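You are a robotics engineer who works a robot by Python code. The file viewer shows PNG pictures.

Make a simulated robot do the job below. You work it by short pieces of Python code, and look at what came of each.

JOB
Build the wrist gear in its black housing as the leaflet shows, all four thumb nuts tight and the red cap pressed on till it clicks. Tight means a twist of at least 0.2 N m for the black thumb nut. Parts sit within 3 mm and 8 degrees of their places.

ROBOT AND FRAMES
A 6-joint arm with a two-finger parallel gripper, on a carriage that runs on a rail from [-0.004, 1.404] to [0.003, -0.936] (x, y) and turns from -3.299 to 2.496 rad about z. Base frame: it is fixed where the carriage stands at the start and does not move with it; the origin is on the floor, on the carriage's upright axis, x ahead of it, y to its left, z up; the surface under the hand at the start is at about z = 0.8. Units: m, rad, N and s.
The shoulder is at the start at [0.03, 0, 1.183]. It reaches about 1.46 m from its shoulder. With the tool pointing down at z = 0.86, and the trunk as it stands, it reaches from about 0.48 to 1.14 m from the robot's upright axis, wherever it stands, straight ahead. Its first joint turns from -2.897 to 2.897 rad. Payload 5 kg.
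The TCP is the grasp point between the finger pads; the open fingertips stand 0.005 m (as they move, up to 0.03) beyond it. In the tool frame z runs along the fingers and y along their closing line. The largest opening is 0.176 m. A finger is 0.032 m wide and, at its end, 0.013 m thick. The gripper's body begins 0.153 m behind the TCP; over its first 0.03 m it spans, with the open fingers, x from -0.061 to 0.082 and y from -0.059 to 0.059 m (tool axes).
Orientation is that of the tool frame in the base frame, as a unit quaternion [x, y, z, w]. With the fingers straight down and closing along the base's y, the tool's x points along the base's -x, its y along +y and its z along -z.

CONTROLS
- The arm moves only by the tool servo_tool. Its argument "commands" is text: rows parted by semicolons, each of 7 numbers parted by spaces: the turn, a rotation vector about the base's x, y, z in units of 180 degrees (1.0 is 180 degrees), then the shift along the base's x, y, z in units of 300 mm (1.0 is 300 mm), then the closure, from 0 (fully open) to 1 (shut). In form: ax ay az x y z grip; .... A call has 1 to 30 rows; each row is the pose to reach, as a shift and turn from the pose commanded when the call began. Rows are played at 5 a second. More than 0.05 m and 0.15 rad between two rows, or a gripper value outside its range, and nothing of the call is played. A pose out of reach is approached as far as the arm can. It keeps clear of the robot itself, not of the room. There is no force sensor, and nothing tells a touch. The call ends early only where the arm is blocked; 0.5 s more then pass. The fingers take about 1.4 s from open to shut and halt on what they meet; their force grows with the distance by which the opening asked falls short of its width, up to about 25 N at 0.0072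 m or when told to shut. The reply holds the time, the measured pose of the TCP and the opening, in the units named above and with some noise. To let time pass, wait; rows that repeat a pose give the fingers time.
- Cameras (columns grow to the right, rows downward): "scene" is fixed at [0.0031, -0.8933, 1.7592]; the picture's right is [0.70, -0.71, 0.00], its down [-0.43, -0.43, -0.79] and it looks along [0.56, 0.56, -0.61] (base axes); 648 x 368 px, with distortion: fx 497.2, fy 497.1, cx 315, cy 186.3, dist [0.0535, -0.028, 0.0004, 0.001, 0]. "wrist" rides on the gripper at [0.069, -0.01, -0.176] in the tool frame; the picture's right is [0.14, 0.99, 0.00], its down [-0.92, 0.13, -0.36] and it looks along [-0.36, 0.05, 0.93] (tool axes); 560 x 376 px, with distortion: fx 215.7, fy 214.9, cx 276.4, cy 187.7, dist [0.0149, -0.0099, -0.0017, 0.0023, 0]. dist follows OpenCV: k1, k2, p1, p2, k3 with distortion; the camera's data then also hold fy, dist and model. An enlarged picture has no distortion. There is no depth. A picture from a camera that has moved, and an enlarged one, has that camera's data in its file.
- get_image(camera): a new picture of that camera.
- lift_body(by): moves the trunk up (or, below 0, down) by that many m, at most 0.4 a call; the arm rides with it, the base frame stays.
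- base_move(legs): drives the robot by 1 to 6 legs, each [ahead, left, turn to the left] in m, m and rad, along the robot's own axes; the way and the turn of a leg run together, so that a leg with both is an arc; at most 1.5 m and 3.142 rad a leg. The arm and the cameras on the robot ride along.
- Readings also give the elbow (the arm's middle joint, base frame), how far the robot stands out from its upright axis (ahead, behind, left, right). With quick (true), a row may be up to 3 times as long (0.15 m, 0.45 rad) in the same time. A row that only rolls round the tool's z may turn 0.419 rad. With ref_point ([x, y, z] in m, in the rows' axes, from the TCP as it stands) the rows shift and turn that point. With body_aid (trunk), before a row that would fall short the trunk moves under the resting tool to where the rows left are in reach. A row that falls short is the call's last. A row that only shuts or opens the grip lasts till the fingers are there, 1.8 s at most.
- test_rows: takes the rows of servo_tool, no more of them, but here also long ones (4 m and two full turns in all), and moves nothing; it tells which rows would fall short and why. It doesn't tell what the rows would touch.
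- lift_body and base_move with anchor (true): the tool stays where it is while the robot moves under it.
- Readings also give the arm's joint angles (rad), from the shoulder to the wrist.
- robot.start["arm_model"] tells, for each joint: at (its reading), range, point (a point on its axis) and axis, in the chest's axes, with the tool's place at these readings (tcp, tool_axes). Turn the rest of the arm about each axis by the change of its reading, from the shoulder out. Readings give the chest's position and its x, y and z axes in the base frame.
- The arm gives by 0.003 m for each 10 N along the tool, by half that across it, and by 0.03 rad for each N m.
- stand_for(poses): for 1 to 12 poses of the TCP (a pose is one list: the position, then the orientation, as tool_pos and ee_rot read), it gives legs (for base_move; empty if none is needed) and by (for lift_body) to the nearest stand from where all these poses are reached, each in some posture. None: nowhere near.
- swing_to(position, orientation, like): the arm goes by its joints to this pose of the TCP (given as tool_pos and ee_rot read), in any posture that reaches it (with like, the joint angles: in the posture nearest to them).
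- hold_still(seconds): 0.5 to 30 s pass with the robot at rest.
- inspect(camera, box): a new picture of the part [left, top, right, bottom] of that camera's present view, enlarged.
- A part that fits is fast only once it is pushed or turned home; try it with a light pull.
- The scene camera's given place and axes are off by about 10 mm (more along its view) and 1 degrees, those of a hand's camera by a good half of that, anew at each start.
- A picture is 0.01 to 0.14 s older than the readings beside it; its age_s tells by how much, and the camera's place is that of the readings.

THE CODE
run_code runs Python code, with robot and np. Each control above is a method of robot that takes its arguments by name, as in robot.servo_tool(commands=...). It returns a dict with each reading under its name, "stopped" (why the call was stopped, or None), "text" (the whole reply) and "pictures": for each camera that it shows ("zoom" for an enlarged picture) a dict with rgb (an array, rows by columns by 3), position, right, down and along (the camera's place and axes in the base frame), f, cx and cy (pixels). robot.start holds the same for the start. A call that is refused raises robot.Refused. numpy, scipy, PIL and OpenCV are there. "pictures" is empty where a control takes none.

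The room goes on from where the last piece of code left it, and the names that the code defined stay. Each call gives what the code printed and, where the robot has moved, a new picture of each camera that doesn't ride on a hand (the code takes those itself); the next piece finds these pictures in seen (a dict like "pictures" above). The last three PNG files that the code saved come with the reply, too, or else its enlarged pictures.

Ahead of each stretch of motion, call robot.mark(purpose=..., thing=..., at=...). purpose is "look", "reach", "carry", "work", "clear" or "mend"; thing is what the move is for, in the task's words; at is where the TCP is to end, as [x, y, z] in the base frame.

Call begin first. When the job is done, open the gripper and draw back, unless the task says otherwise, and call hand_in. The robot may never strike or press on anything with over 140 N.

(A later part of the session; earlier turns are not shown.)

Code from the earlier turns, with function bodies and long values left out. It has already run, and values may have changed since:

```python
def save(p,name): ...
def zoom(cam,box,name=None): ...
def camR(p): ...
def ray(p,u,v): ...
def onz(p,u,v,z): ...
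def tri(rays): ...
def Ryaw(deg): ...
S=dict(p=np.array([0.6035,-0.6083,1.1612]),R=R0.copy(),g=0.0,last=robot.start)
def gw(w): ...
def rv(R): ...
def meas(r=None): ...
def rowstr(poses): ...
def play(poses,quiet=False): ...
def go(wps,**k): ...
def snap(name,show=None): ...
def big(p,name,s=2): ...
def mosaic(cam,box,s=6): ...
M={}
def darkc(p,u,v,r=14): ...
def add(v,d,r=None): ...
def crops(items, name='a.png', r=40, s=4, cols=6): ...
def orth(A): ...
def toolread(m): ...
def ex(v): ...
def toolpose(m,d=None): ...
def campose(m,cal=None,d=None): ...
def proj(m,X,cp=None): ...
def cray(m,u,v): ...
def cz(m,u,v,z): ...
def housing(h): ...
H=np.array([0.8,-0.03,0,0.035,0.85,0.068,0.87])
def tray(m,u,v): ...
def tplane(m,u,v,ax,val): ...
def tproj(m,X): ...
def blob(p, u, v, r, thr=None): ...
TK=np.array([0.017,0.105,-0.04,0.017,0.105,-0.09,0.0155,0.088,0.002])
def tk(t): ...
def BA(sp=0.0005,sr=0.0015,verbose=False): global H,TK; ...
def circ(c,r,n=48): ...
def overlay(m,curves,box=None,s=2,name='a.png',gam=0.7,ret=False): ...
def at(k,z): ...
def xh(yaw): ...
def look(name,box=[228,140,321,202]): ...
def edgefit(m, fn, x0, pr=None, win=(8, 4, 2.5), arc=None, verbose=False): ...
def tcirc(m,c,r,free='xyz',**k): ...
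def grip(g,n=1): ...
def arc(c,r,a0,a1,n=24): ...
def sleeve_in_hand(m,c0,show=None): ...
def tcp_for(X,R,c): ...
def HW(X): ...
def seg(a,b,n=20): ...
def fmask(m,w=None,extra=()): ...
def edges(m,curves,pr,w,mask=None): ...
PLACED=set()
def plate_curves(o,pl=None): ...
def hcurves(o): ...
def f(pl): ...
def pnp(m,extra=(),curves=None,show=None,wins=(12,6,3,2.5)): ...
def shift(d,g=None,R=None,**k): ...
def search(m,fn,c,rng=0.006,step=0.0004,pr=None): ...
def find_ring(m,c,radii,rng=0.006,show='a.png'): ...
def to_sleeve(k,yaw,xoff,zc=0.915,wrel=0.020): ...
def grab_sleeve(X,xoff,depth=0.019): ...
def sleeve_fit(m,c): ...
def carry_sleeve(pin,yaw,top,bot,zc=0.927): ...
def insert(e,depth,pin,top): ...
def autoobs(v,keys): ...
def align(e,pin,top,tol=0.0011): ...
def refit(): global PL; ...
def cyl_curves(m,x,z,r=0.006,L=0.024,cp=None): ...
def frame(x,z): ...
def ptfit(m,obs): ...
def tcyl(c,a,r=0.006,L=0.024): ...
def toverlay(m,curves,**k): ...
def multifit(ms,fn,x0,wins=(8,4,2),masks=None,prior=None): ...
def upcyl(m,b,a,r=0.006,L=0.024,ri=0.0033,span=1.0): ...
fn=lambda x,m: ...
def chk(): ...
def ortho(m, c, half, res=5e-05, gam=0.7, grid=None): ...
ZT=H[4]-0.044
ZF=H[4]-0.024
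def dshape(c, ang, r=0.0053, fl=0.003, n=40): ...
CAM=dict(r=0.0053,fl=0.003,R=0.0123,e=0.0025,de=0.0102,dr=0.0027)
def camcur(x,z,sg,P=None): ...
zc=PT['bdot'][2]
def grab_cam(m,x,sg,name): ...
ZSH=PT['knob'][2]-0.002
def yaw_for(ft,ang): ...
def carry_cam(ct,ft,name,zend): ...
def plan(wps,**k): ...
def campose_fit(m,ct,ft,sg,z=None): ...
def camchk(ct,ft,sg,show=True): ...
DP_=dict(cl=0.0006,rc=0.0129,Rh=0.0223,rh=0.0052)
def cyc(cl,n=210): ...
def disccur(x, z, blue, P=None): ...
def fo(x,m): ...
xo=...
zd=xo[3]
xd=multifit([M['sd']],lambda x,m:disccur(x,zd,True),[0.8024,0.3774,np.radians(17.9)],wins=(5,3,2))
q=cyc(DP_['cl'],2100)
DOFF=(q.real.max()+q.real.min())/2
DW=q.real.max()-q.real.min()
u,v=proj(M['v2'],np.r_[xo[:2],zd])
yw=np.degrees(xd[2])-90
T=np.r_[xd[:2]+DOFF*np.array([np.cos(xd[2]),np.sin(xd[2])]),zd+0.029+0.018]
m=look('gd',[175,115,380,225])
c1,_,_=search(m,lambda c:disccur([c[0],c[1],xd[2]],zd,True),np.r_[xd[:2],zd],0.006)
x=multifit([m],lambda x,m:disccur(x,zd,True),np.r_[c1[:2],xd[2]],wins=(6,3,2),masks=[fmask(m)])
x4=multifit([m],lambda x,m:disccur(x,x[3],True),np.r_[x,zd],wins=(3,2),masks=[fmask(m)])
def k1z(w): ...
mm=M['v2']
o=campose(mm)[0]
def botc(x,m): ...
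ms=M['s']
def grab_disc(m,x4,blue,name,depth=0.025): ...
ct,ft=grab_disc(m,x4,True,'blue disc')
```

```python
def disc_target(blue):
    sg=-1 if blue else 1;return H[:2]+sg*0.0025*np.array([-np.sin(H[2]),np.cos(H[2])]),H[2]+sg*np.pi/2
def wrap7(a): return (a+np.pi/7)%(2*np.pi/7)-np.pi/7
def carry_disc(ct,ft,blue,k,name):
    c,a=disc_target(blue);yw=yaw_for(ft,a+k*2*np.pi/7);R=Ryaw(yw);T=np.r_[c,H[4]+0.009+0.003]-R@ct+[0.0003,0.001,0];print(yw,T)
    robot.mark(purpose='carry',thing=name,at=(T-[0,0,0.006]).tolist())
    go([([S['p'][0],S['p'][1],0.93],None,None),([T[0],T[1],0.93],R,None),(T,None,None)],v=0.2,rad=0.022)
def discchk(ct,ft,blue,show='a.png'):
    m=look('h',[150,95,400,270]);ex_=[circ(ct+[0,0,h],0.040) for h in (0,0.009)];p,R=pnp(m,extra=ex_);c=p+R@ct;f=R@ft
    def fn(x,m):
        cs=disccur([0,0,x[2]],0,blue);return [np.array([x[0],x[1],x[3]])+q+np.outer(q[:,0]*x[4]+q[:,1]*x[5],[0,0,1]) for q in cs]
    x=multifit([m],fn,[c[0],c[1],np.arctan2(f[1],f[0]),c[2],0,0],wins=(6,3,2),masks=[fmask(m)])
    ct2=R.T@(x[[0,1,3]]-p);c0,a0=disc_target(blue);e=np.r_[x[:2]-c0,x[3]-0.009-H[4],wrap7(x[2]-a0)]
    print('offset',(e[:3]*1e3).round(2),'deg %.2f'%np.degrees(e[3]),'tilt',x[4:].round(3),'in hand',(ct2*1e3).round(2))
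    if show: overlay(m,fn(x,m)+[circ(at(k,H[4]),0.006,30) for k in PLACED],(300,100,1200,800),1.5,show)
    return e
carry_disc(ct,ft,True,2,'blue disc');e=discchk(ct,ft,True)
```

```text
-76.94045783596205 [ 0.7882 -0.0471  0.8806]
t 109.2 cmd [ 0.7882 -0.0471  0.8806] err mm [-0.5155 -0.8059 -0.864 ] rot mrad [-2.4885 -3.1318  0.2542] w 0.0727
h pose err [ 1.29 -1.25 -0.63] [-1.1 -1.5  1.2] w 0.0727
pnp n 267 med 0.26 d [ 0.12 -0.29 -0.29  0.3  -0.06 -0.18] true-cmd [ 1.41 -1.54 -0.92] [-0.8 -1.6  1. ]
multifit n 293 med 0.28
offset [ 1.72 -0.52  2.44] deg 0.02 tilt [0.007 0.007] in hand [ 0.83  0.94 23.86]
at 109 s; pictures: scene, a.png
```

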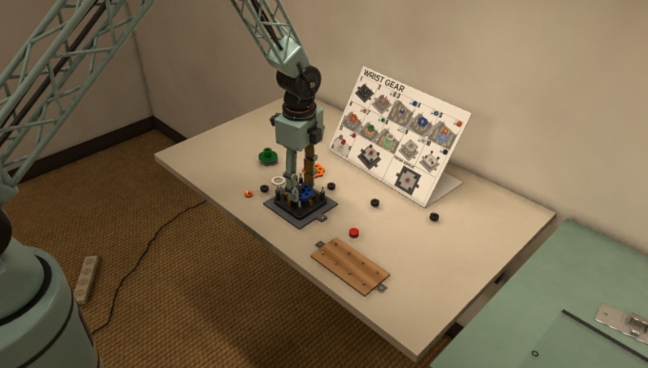

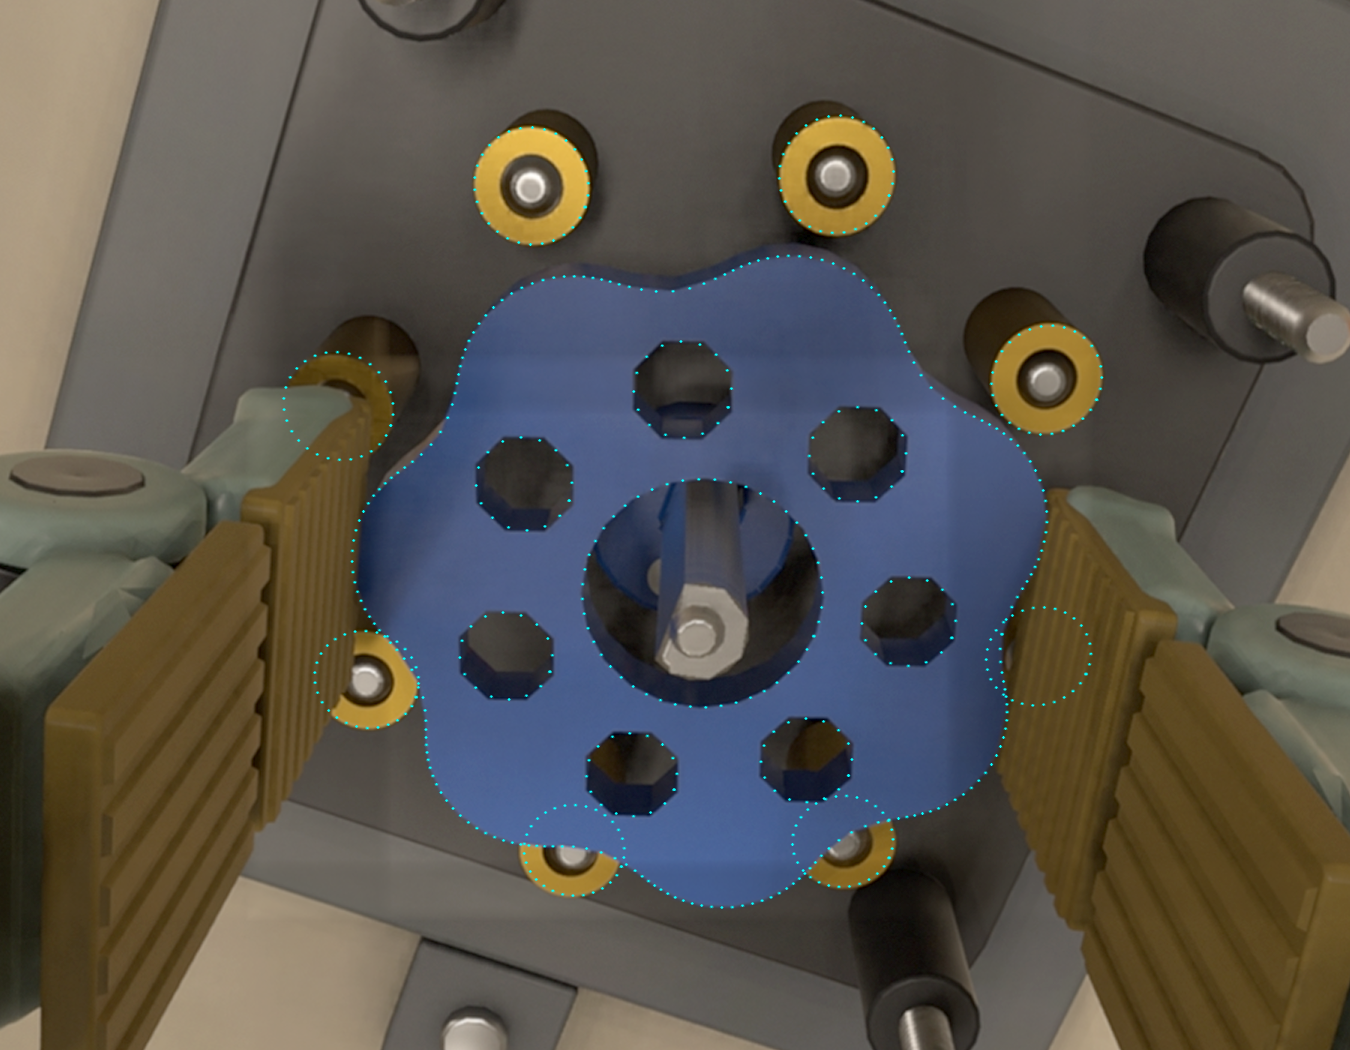

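```python
m=M['h'];xc=multifit([M['s']],lambda x,m:[arc([x[0],x[1],x[2]],x[3],100,200),arc([x[0],x[1],x[2]],x[3],250,370)],[H[0],H[1]-0.0025,ZF+0.009,0.0123],wins=(3,2),prior=lambda x:[(x[2]-ZF-0.009)/0.0002]);print((xc[:2]-disc_target(True)[0])*1e3,xc[2:])
shift([-e[0],-e[1],-0.0012],v=0.03);e=discchk(ct,ft,True)
```

```text
multifit n 48 med 0.22
[0.3938 0.5039] [0.8293 0.0125]
t 109.8 cmd [ 0.7865 -0.0466  0.8794] err mm [ 0.8029  0.6788 -0.864 ] rot mrad [-1.2442 -1.5659  0.2542] w 0.0727
h pose err [ 0.84 -1.39 -0.83] [-1.1 -1.5  0.1] w 0.0727
pnp n 258 med 0.27 d [ 0.45 -0.27  0.25  1.19  0.04  0.26] true-cmd [ 1.29 -1.66 -0.58] [ 0.1 -1.5  0.4]
multifit n 289 med 0.29
offset [-0.12 -0.09  1.61] deg -0.02 tilt [0.007 0.008] in hand [ 0.83  0.94 23.83]
at 110 s; pictures: scene, a.png
```

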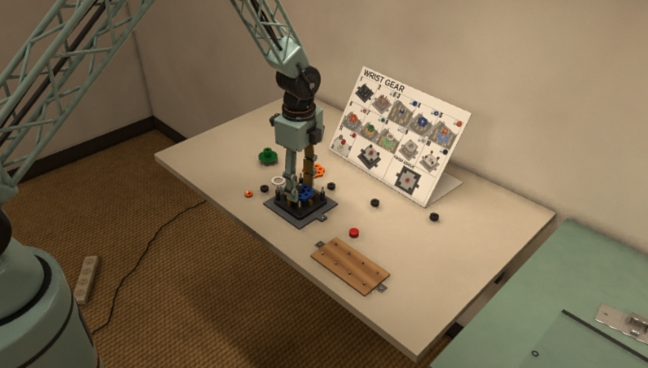

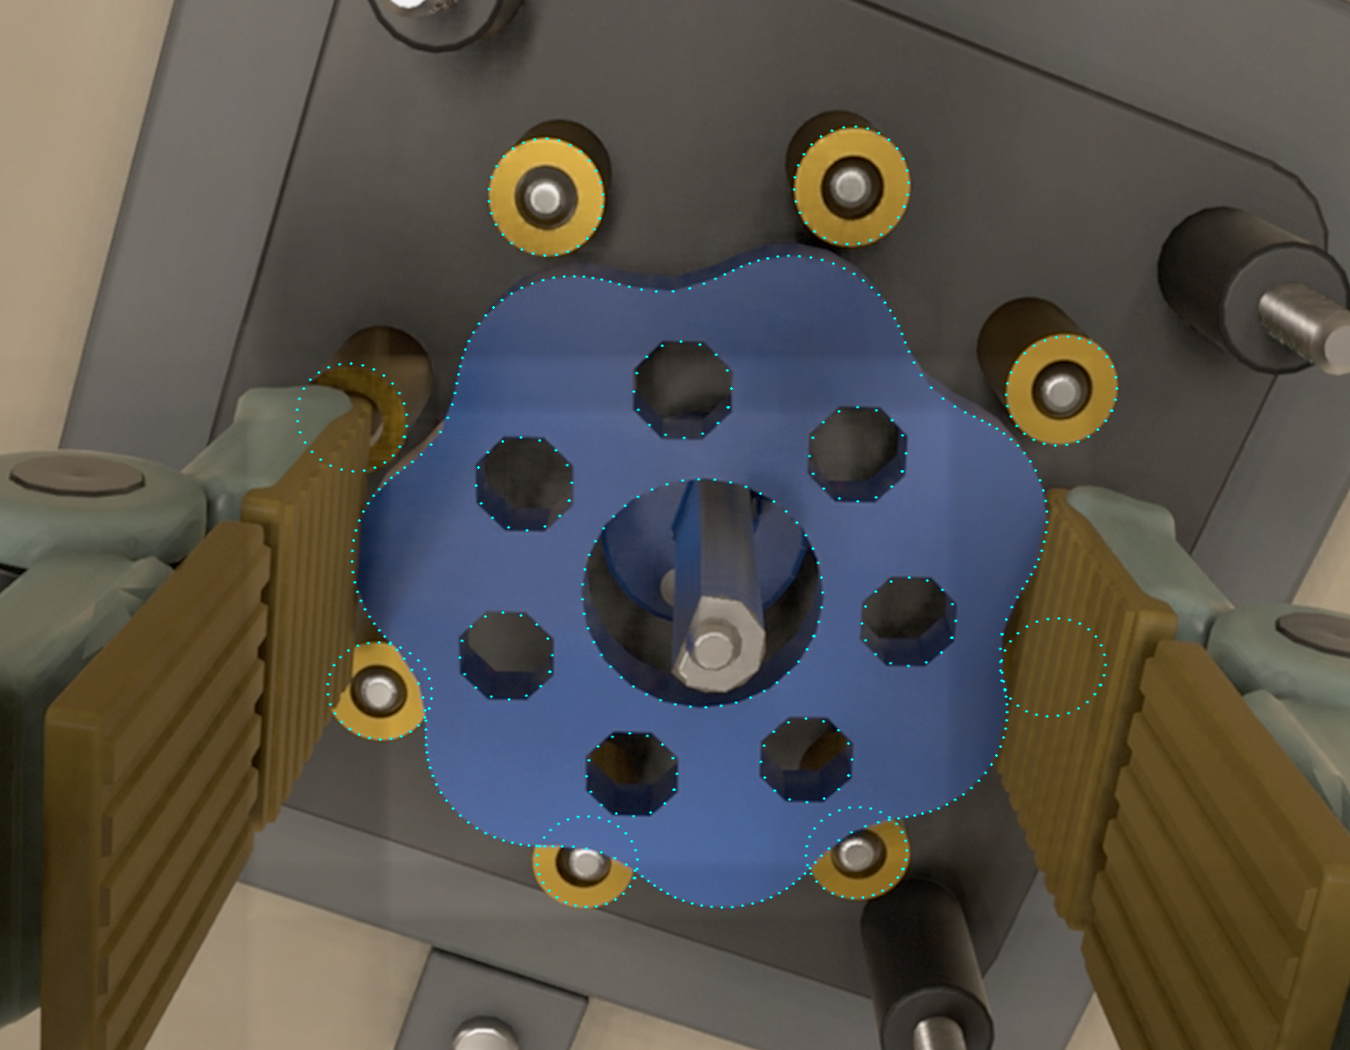

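```python
m=M['h'];xc=multifit([m],lambda x,m:[arc([x[0],x[1],ZF+0.009],0.0125,205,255,16),arc([x[0],x[1],ZF+0.009],0.0125,315,365,16)],[H[0],H[1]-0.0025],wins=(5,3,2));print('cam',(xc[:2]-disc_target(True)[0])*1e3)
shift([0.0001,0.0001,-0.004],v=0.02);e=discchk(ct,ft,True)
```

```text
multifit n 30 med 0.23
cam [ 0.3241 -0.0387]
t 110.6 cmd [ 0.7866 -0.0465  0.8754] err mm [-0.0971 -0.2212 -0.064 ] rot mrad [-1.2442 -1.5659  0.2542] w 0.0727
h pose err [ 0.14 -0.77  0.11] [-1.1 -2.8  1.3] w 0.0727
pnp n 268 med 0.27 d [ 0.56 -0.63  0.37  0.92  0.79 -0.63] true-cmd [ 0.71 -1.4   0.47] [-0.2 -2.   0.7]
multifit n 292 med 0.30
offset [-0.59  0.27 -1.3 ] deg 0.01 tilt [0.007 0.008] in hand [ 0.84  0.94 23.79]
at 111 s; pictures: scene, a.png
```

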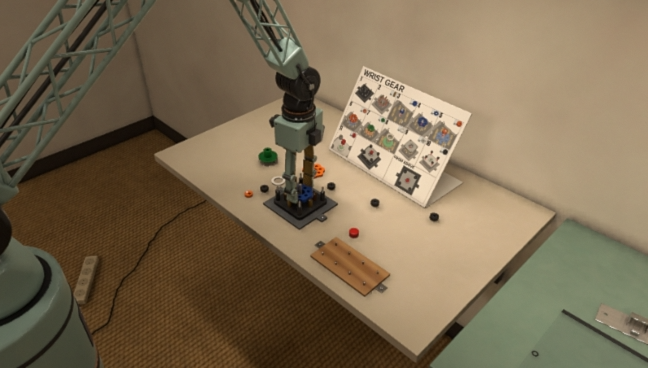

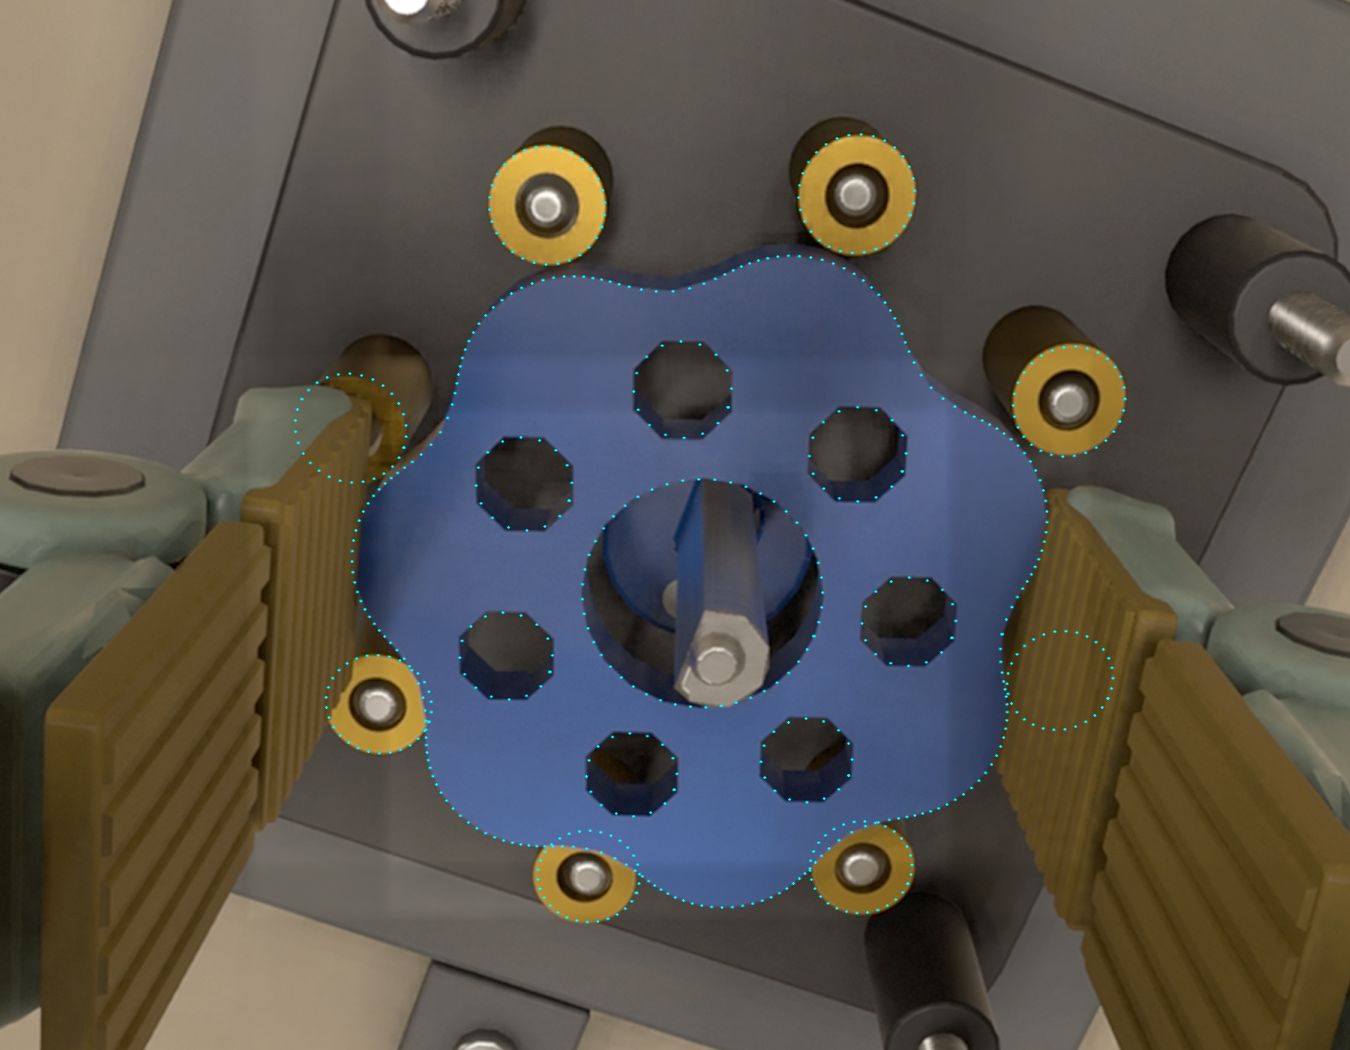

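```python
shift([0.00085,-0.00025,-0.0012],v=0.02);e=discchk(ct,ft,True,None)
M['s']=mosaic('scene',[248,168,356,229]);big(M['s'],'b.png')
```

```text
t 111.0 cmd [ 0.7874 -0.0467  0.8742] err mm [-0.2471  0.1288  0.236 ] rot mrad [-1.5659  1.2442  0.2542] w 0.0727
h pose err [-0.05 -0.71  1.17] [-0.  -0.3 -1.7] w 0.0727
pnp n 266 med 0.26 d [ 1.32 -0.48 -0.96  0.43 -0.06  1.26] true-cmd [ 1.26 -1.19  0.21] [ 0.4 -0.3 -0.5]
multifit n 299 med 0.29
offset [ 0.77  0.26 -2.74] deg -0.07 tilt [0.005 0.008] in hand [ 0.85  0.95 23.77]
at 111 s; pictures: scene, b.png
```

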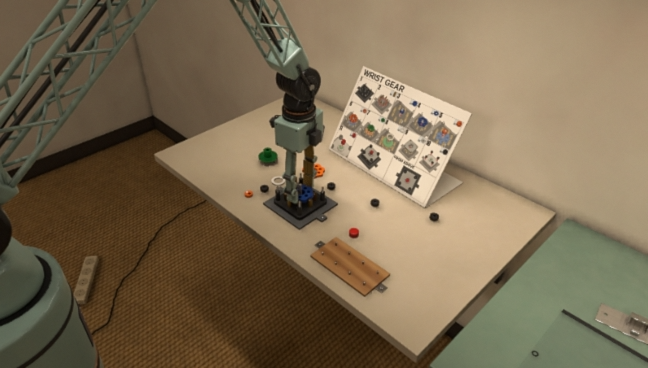

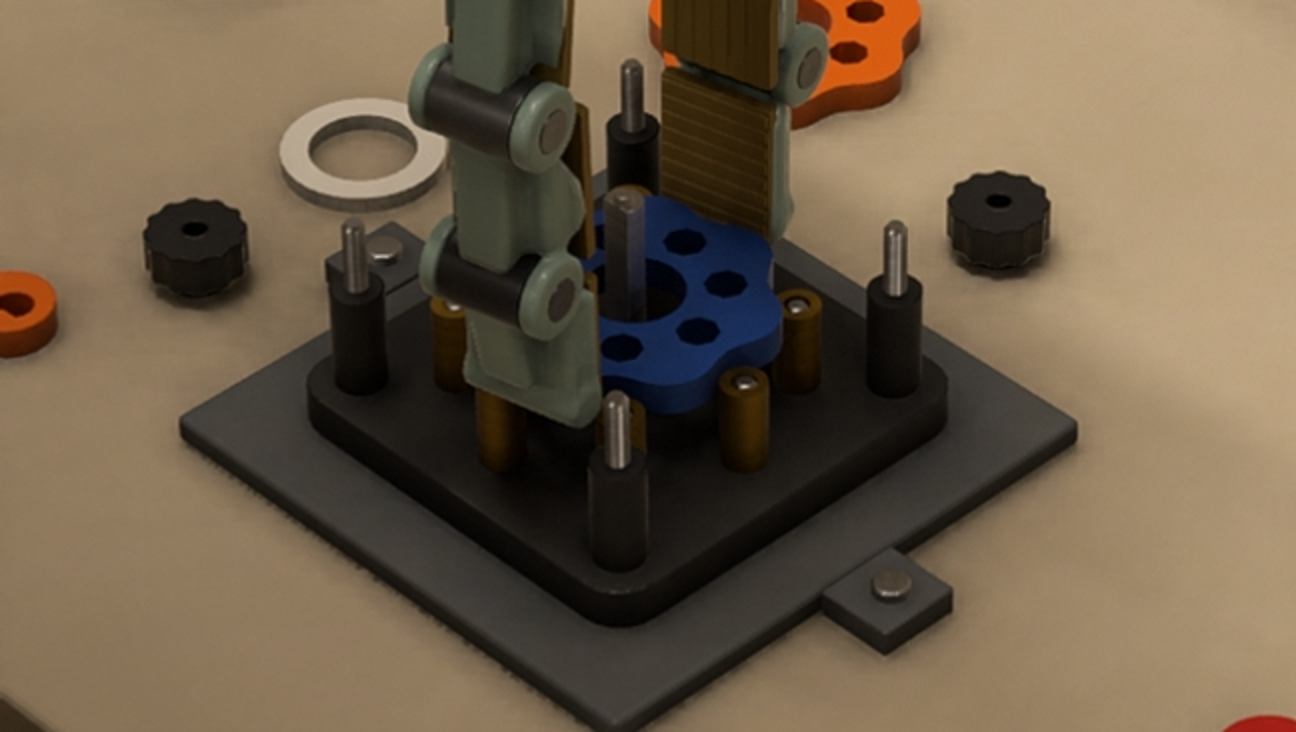

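```python
shift([-0.00035,-0.00015,0],v=0.02);e=discchk(ct,ft,True,None)
if np.hypot(e[0]-0.00033,e[1]-0.0001)<0.0004:
    robot.mark(purpose='clear',thing='blue disc',at=S['p'].tolist())
    grip(gw(0.083))
    m=look('h',[150,95,400,270]);save(m,'a.png');M['s']=mosaic('scene',[248,168,356,229]);big(M['s'],'b.png')
```

```text
t 111.7 cmd [ 0.7871 -0.0469  0.8742] err mm [0.0029 1.1788 0.636 ] rot mrad [ 0.3217 -2.8101  0.2542] w 0.0727
h pose err [ 1.12 -2.83  0.77] [-1.9 -3.   0.4] w 0.0727
pnp n 270 med 0.28 d [-0.15  1.13 -0.5   1.5   0.34 -0.09] true-cmd [ 0.98 -1.7   0.26] [-0.4 -2.7  0.3]
multifit n 295 med 0.27
offset [ 0.19 -0.44 -2.73] deg -0.01 tilt [0.008 0.007] in hand [ 0.84  0.94 23.81]
at 112 s; pictures: scene, 568_zoom.png, 569_zoom.png, 570_zoom.png
```

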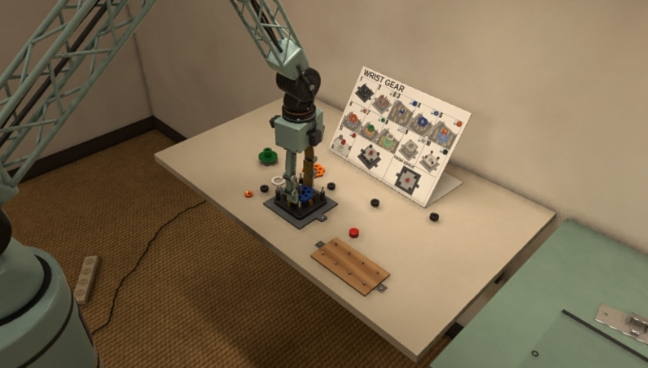

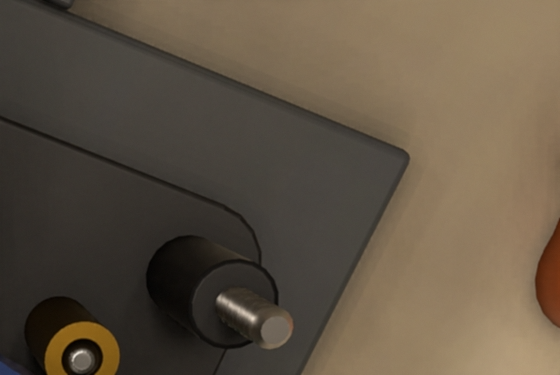

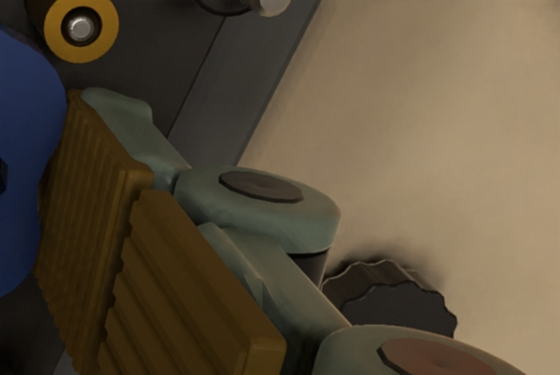

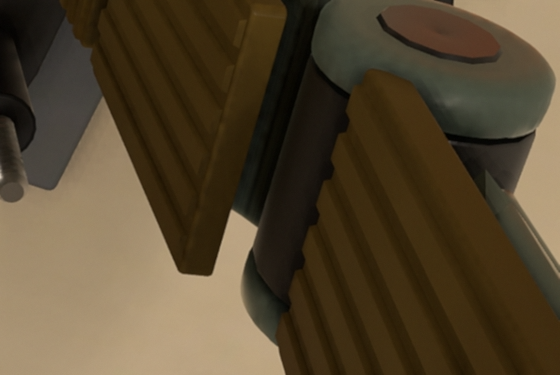

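```python
shift([0.00005,0.0002,0],v=0.02);e=discchk(ct,ft,True,None)
robot.mark(purpose='clear',thing='blue disc',at=S['p'].tolist())
grip(gw(0.083))
m=look('h',[150,95,400,270]);save(m,'a.png');M['s']=mosaic('scene',[248,168,356,229]);big(M['s'],'b.png')
```

```text
t 112.0 cmd [ 0.7871 -0.0467  0.8742] err mm [0.2529 1.4788 0.536 ] rot mrad [-1.2442 -1.5659  0.2542] w 0.0727
h pose err [ 1.42 -2.63  0.68] [-2.5 -2.2  0.4] w 0.0727
pnp n 270 med 0.28 d [-0.19  1.16 -0.51  1.45  0.34 -0.09] true-cmd [ 1.24 -1.47  0.17] [-1.  -1.8  0.3]
multifit n 294 med 0.28
offset [ 0.48 -0.01 -2.8 ] deg -0.01 tilt [0.007 0.007] in hand [ 0.84  0.94 23.79]
t 112.8 cmd [ 0.7871 -0.0467  0.8742] err mm [0.2529 1.4788 0.436 ] rot mrad [-1.2442 -1.5659  0.2542] w 0.0827
h pose err [ 1.45 -2.62  0.68] [-2.4 -2.3  0.5] w 0.0827
at 113 s; pictures: scene, a.png, b.png
```

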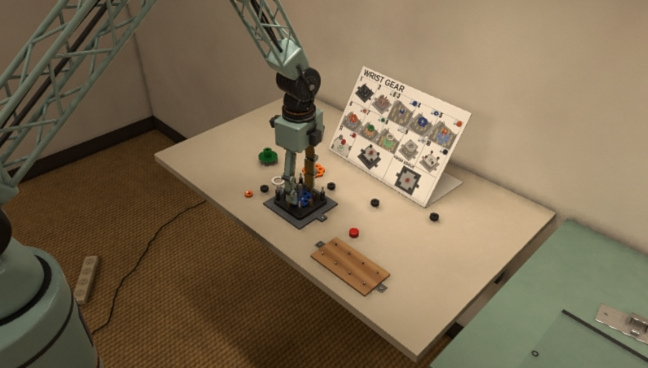

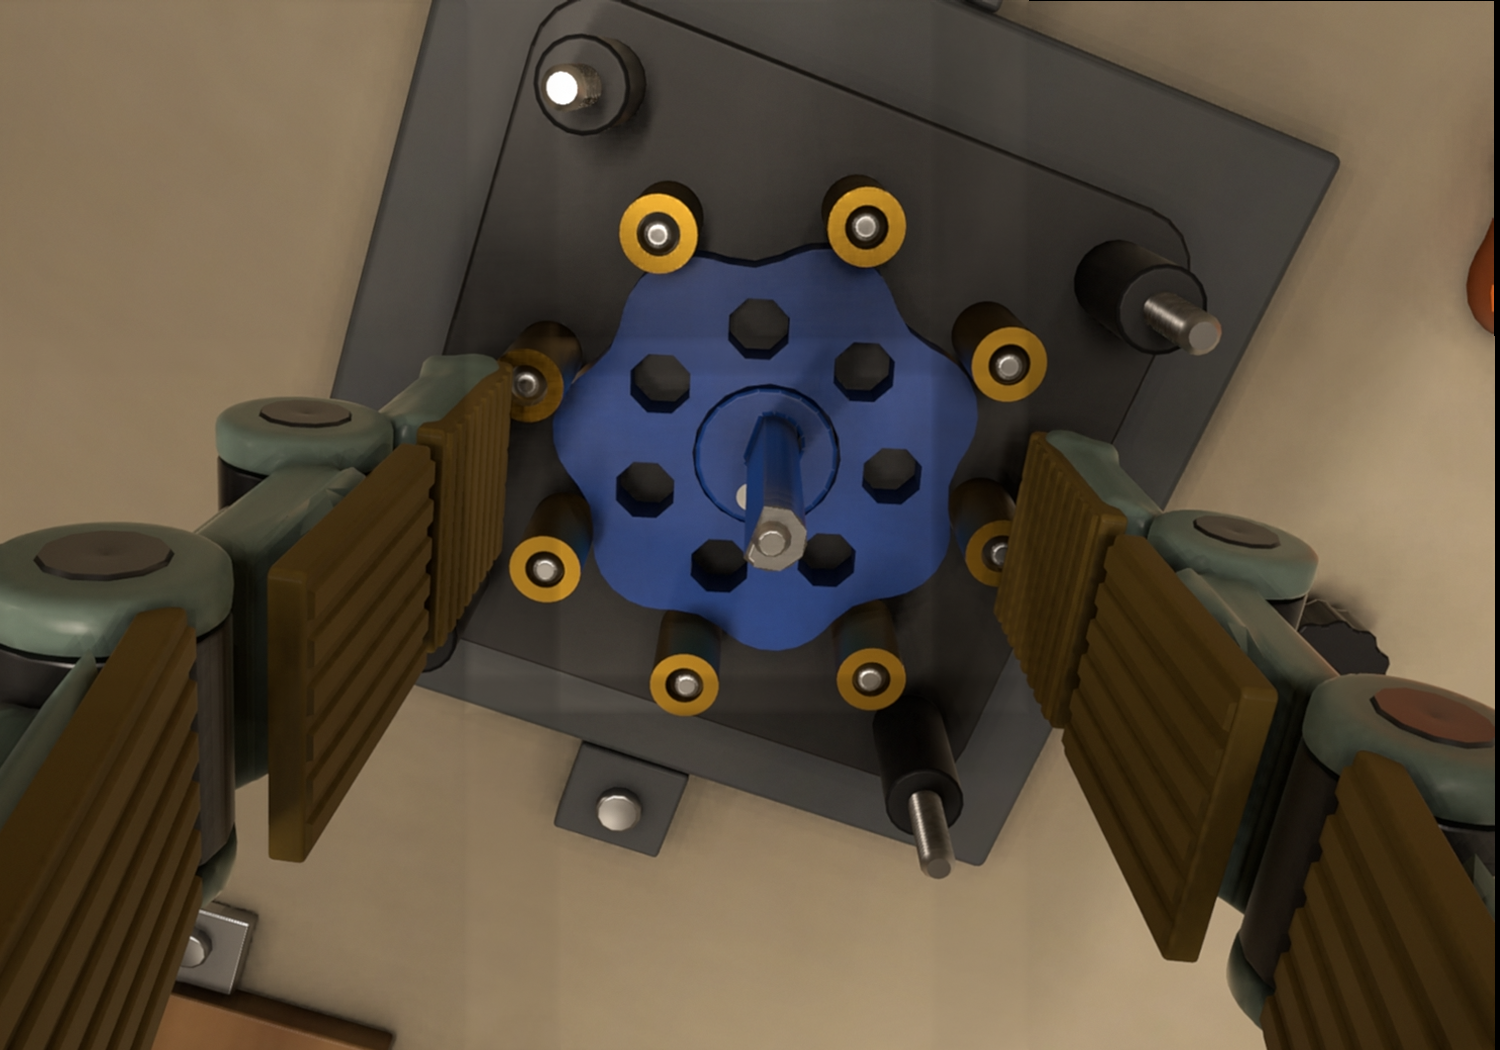

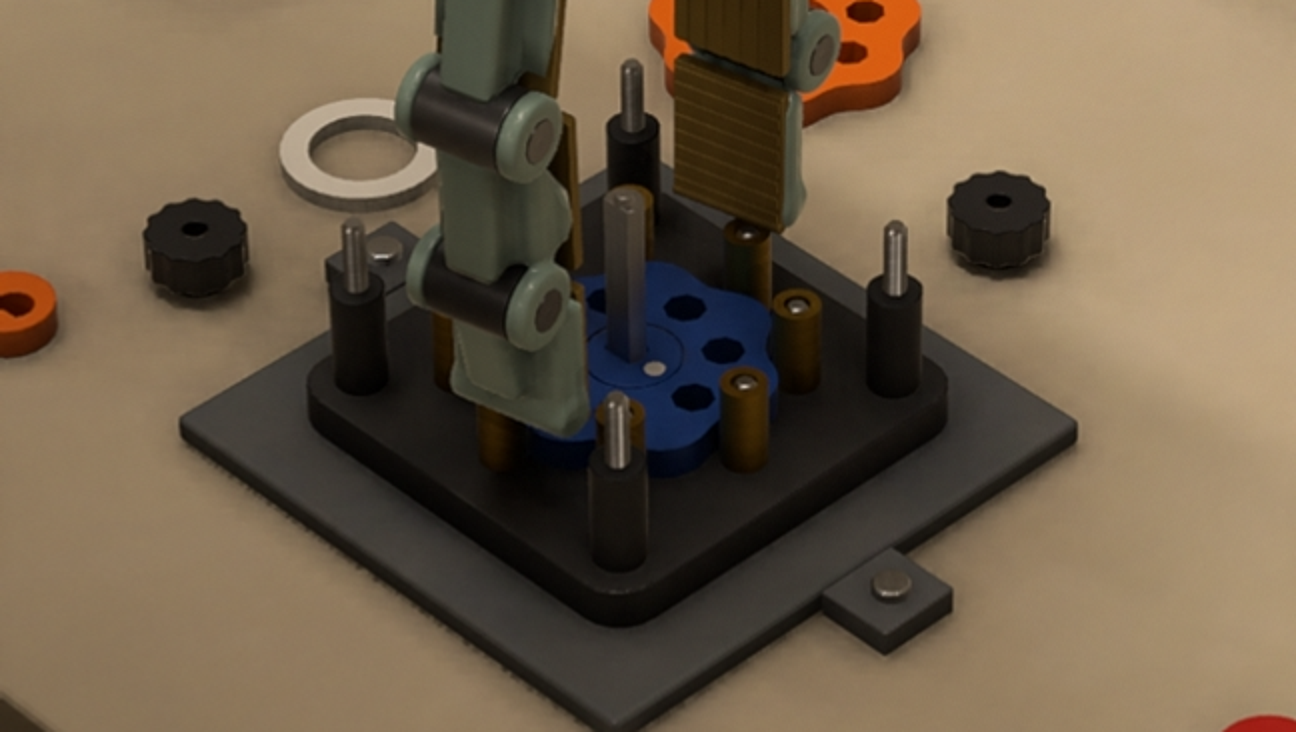

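```python
m=M['h'];pnp(m);c0,a0=disc_target(True);XB=multifit([m],lambda x,m:disccur(x,x[3],True),np.r_[c0,a0,ZF+0.009],wins=(8,4,2),masks=[fmask(m)]);print((XB[:2]-c0)*1e3,np.degrees(XB[2]-a0),(XB[3]-ZF)*1e3)
CAM.update(R=0.0124,r=0.0054,fl=0.0031)
xo_=multifit([M['v2'],M['sc1']],lambda x,m:camcur(x,zc,1),[0.7066,0.0969,0.07],wins=(5,3,2));print(xo_,np.degrees(xo_[2]))
T=np.r_[xo_[0],xo_[1]+0.0025,ZT+0.031+0.022]
robot.mark(purpose='reach',thing='orange cam',at=[T[0],T[1],ZT+0.031])
go([([S['p'][0],S['p'][1],0.93],None,None),([T[0],T[1],0.92],Ryaw(-55),gw(0.040)),(T,None,None)],v=0.2,rad=0.022)
m=look('go',[200,120,350,215]);c1,_,_=search(m,lambda c:camcur([c[0],c[1],xo_[2]],zc,1),[xo_[0],xo_[1],zc],0.006)
x=multifit([m],lambda x,m:camcur(x,zc,1),np.r_[c1[:2],xo_[2]],wins=(6,3,2));print(x,np.degrees(x[2]));overlay(m,camcur(x,zc,1),None,1.5)
```

```text
pnp n 400 med 0.50 d [-0.18  1.17 -0.51  1.31  0.51 -0.12] true-cmd [ 1.27 -1.45  0.17] [-1.1 -1.8  0.4]
multifit n 355 med 0.48
[0.0165 0.7515] -2.000750026840781 10.005687717878796
multifit n 287 med 0.26
[0.7063 0.0966 0.0458] 2.62312879305797
t 115.2 cmd [0.7063 0.0991 0.8533] err mm [ 1.1773  0.5062 -0.8457] rot mrad [ 0.      0.     -3.1545] w 0.0399
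go pose err [ 0.72 -0.19 -0.9 ] [-0.1  1.7 -5.4] w 0.0399
multifit n 136 med 0.36
[0.7066 0.0977 0.0484] 2.772852287250303
at 115 s; pictures: scene, a.png
```

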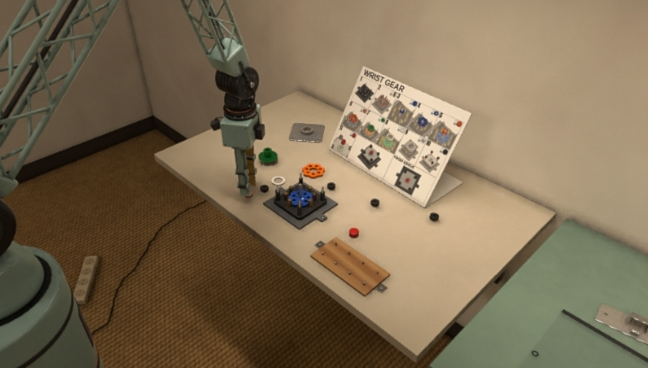

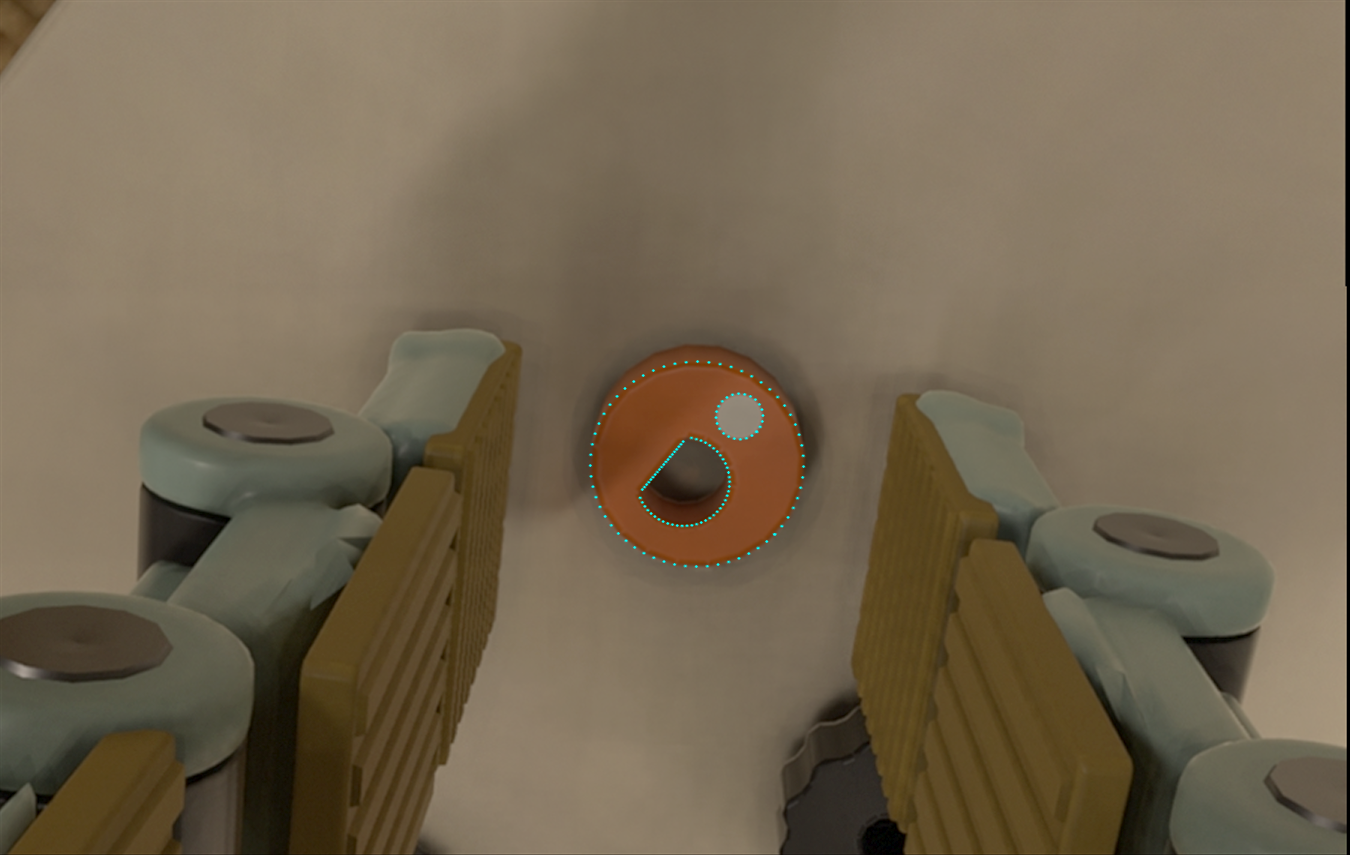

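```python
ct,ft=grab_cam(m,x,1,'orange cam')
BX=np.array([0.0005,-0.0013,0.0003])
def carry_cam(ct,ft,name,zend):
    yw=yaw_for(ft,H[2]);R=Ryaw(yw);T=np.r_[H[:2],ZSH+0.0093+0.0045]-R@ct-BX;print(yw,T)
    robot.mark(purpose='carry',thing=name,at=[T[0],T[1],zend])
    go([([S['p'][0],S['p'][1],T[2]+0.02],None,None),(T+[0,0,0.018],R,None),(T,None,None)],v=0.18,rad=0.025)
carry_cam(ct,ft,'orange cam',0.864)
e=camchk(ct,ft,1)
m=M['h'];p,R=toolpose(m);c=p+R@ct;f=R@ft
x5=multifit([m],lambda x,m:camcur(x,x[3],1),[c[0],c[1],np.arctan2(f[1],f[0]),c[2]],wins=(4,2));print((x5[[0,1,3]]-c)*1e3)
M['s']=mosaic('scene',[248,150,356,211]);big(M['s'],'c.png')
```

```text
t 116.2 cmd [0.7058 0.1003 0.8327] err mm [-0.9188 -0.4493 -0.9444] rot mrad [ 1.7739 -0.9234  4.0153] w 0.0358
t 117.0 cmd [0.7058 0.1003 0.8327] err mm [-0.9188 -0.4493 -1.0444] rot mrad [ 1.7739 -0.9234  4.0153] w 0.0251
g pose err [ 0.58 -1.88  0.98] [-1.4  1.6  5.2] w 0.0251
multifit n 131 med 0.26
cam in hand [-1.3405 -1.5492 23.7335] [-0.536   0.8442 -0.0017]
-57.28726307017712 [ 0.7887 -0.0414  0.9135]
t 119.6 cmd [ 0.7887 -0.0414  0.9135] err mm [-0.1404  1.458  -1.6602] rot mrad [ 1.7543 -0.9582  3.7104] w 0.0251
h pose err [-0.14 -0.18 -0.87] [ 1.1 -0.4  5.9] w 0.0251
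pnp n 354 med 0.38 d [ 0.7  -0.28  0.27  0.24 -0.32  0.5 ] true-cmd [ 0.56 -0.46 -0.61] [ 1.3 -0.7  6.4]
multifit n 126 med 0.26
offset [0.07 0.92 3.59] deg -0.12 slip [0.06 0.01 0.  ]
multifit n 122 med 0.27
[ 0.0369  0.0062 -0.2391]
at 120 s; pictures: scene, b.png, a.png, c.png
```

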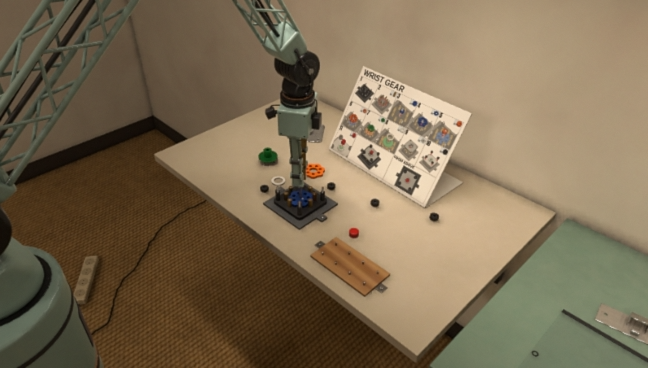

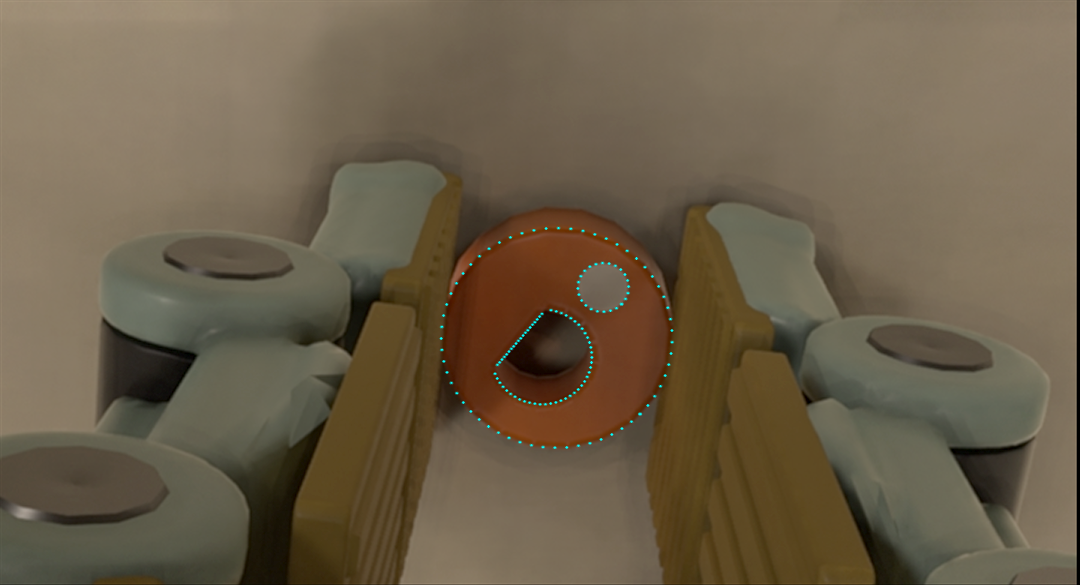

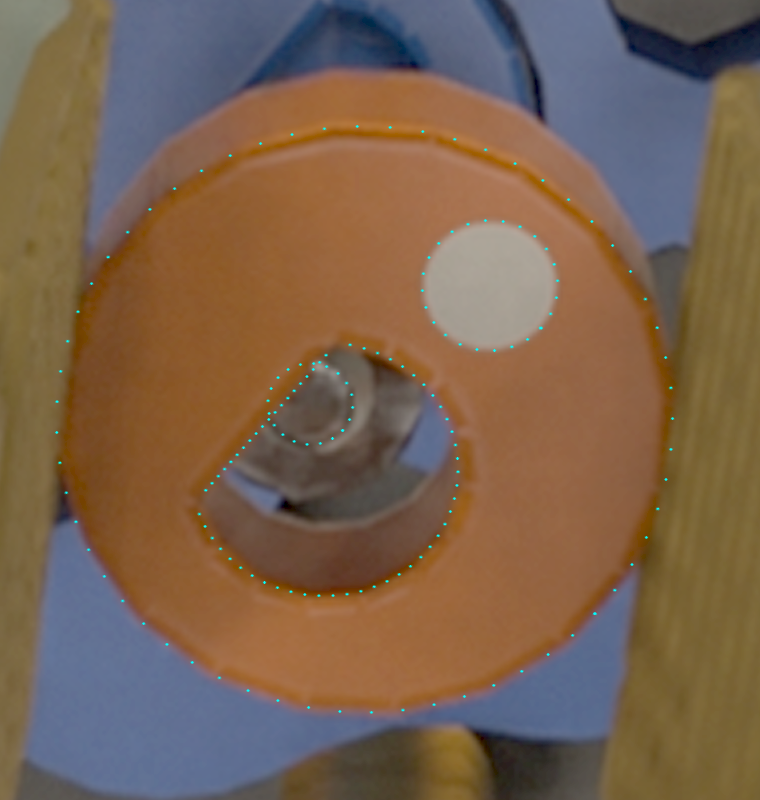

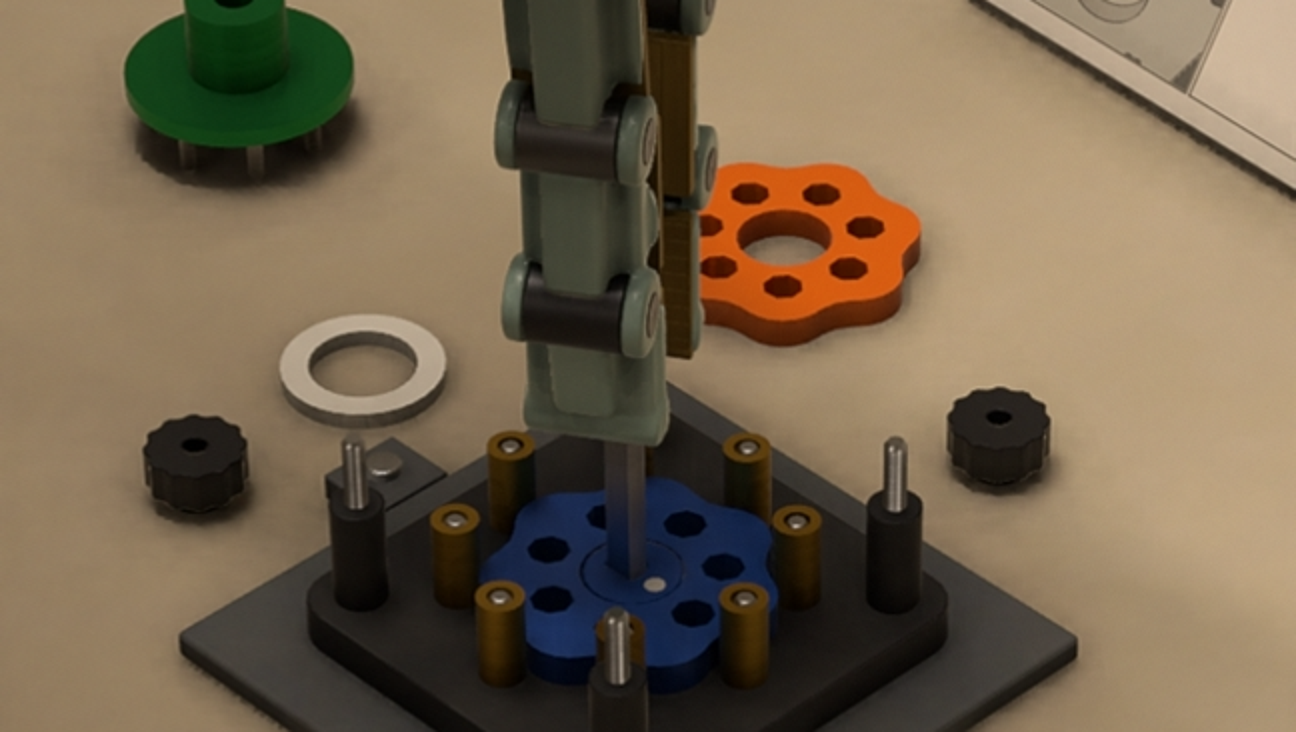

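```python
shift([-e[0],-e[1]*0.8,-(e[2]-0.0012)],v=0.03);e=camchk(ct,ft,1)
if np.hypot(*e[:2])<0.0008:
    k=0.6 if np.hypot(*e[:2])>0.0003 else 0
    p0=S['p'].copy();d=np.r_[-k*e[:2],0];go([(p0+d+[0,0,-0.0004],None,None),(p0+d+[0,0,-e[2]-0.0035],None,None)],v=0.02,rad=0.0003);e=camchk(ct,ft,1)
```

```text
t 120.2 cmd [ 0.7887 -0.0421  0.9111] err mm [-0.0656  1.2931 -2.0713] rot mrad [ 4.4667 -0.1621  3.7104] w 0.0251
h pose err [ 0.97 -0.58 -1.08] [ 2.7 -0.1  5.7] w 0.0251
pnp n 356 med 0.48 d [ 0.06  0.26  0.62  0.36 -0.16 -0.29] true-cmd [ 1.04 -0.31 -0.47] [ 3.1 -0.3  5.4]
multifit n 125 med 0.28
offset [0.48 0.38 1.34] deg -0.1 slip [0.05 0.03 0.  ]
t 121.3 cmd [ 0.7884 -0.0423  0.9062] err mm [ 0.5212  1.4216 -0.3318] rot mrad [ 4.4667 -0.1621  3.7104] w 0.0251
h pose err [ 1.26 -0.92 -0.7 ] [ 3.2 -1.6  6.7] w 0.0251
pnp n 356 med 0.46 d [-0.54  0.3   0.17  0.17  0.35 -0.76] true-cmd [ 0.73 -0.62 -0.53] [ 3.3 -1.2  5.9]
multifit n 122 med 0.34
offset [-0.09 -0.15 -3.56] deg 0.06 slip [0.04 0.03 0.  ]
at 121 s; pictures: scene, a.png
```

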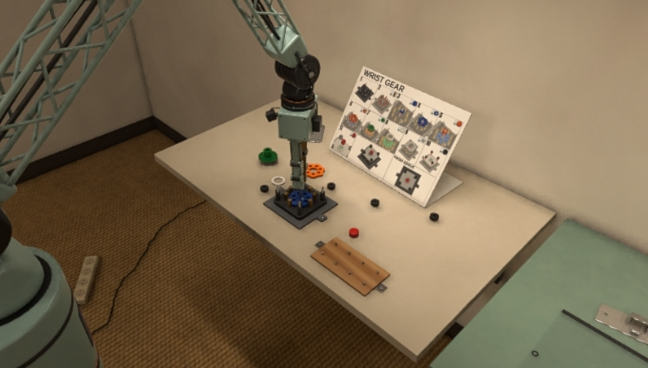

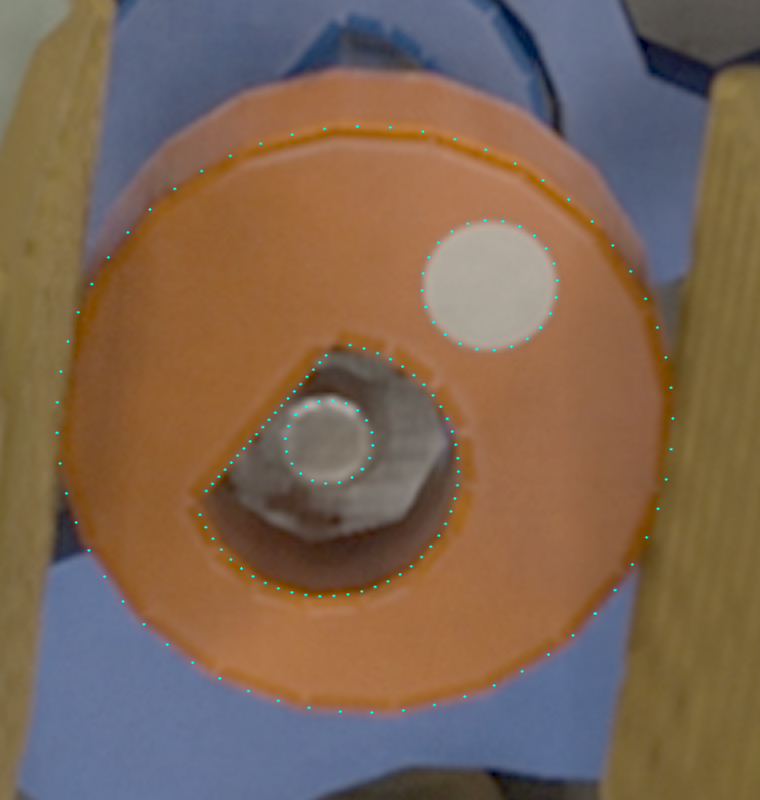

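```python
shift([0,0,-(ZSH+e[2]-XB[3]-0.0015)],v=0.06)
m=look('h',[170,95,380,270]);p,R=pnp(m,extra=[circ(ct,0.014)]);print('cam bottom above blue',((p+R@ct)[2]-0.0093-XB[3])*1e3);save(m,'a.png')
print('leaflet bottom right',cz(M['sc1'],1136,347,ZT),'left',cz(M['sd'],(331.5-190)*6,(149.5-115)*6,ZT),cz(M['v1'],241,1012,ZT))
sc=dict(seen['scene']);sc['cam']='scene'
xl=cz(M['sc1'],1136,347,ZT)
for uv in [(362.5,67),(470.5,112)]:
    o,d=cray(sc,*uv);yy=cz(M['sd'],(331.5-190)*6,(149.5-115)*6,ZT)[1] if uv[0]<400 else xl[1];print(o+d*(yy-o[1])/d[1])
```

```text
t 122.6 cmd [ 0.7884 -0.0423  0.8654] err mm [-1.2788  0.8216  0.6787] rot mrad [2.7124 0.7961 3.7104] w 0.0251
h pose err [ 0.75 -1.24  0.68] [4.2 0.1 4.6] w 0.0251
pnp n 325 med 0.50 d [-0.17  0.25  0.34 -0.11  0.05  0.89] true-cmd [ 0.58 -0.99  1.01] [4.1 0.2 5.5]
cam bottom above blue 3.0428648293007177
leaflet bottom right [ 1.0434 -0.3135  0.8003] left [1.0723 0.0991 0.8003] [ 1.0425 -0.3146  0.8003]
[1.2119 0.0991 1.063 ]
[ 1.2056 -0.3135  1.061 ]
at 123 s; pictures: scene, a.png
```

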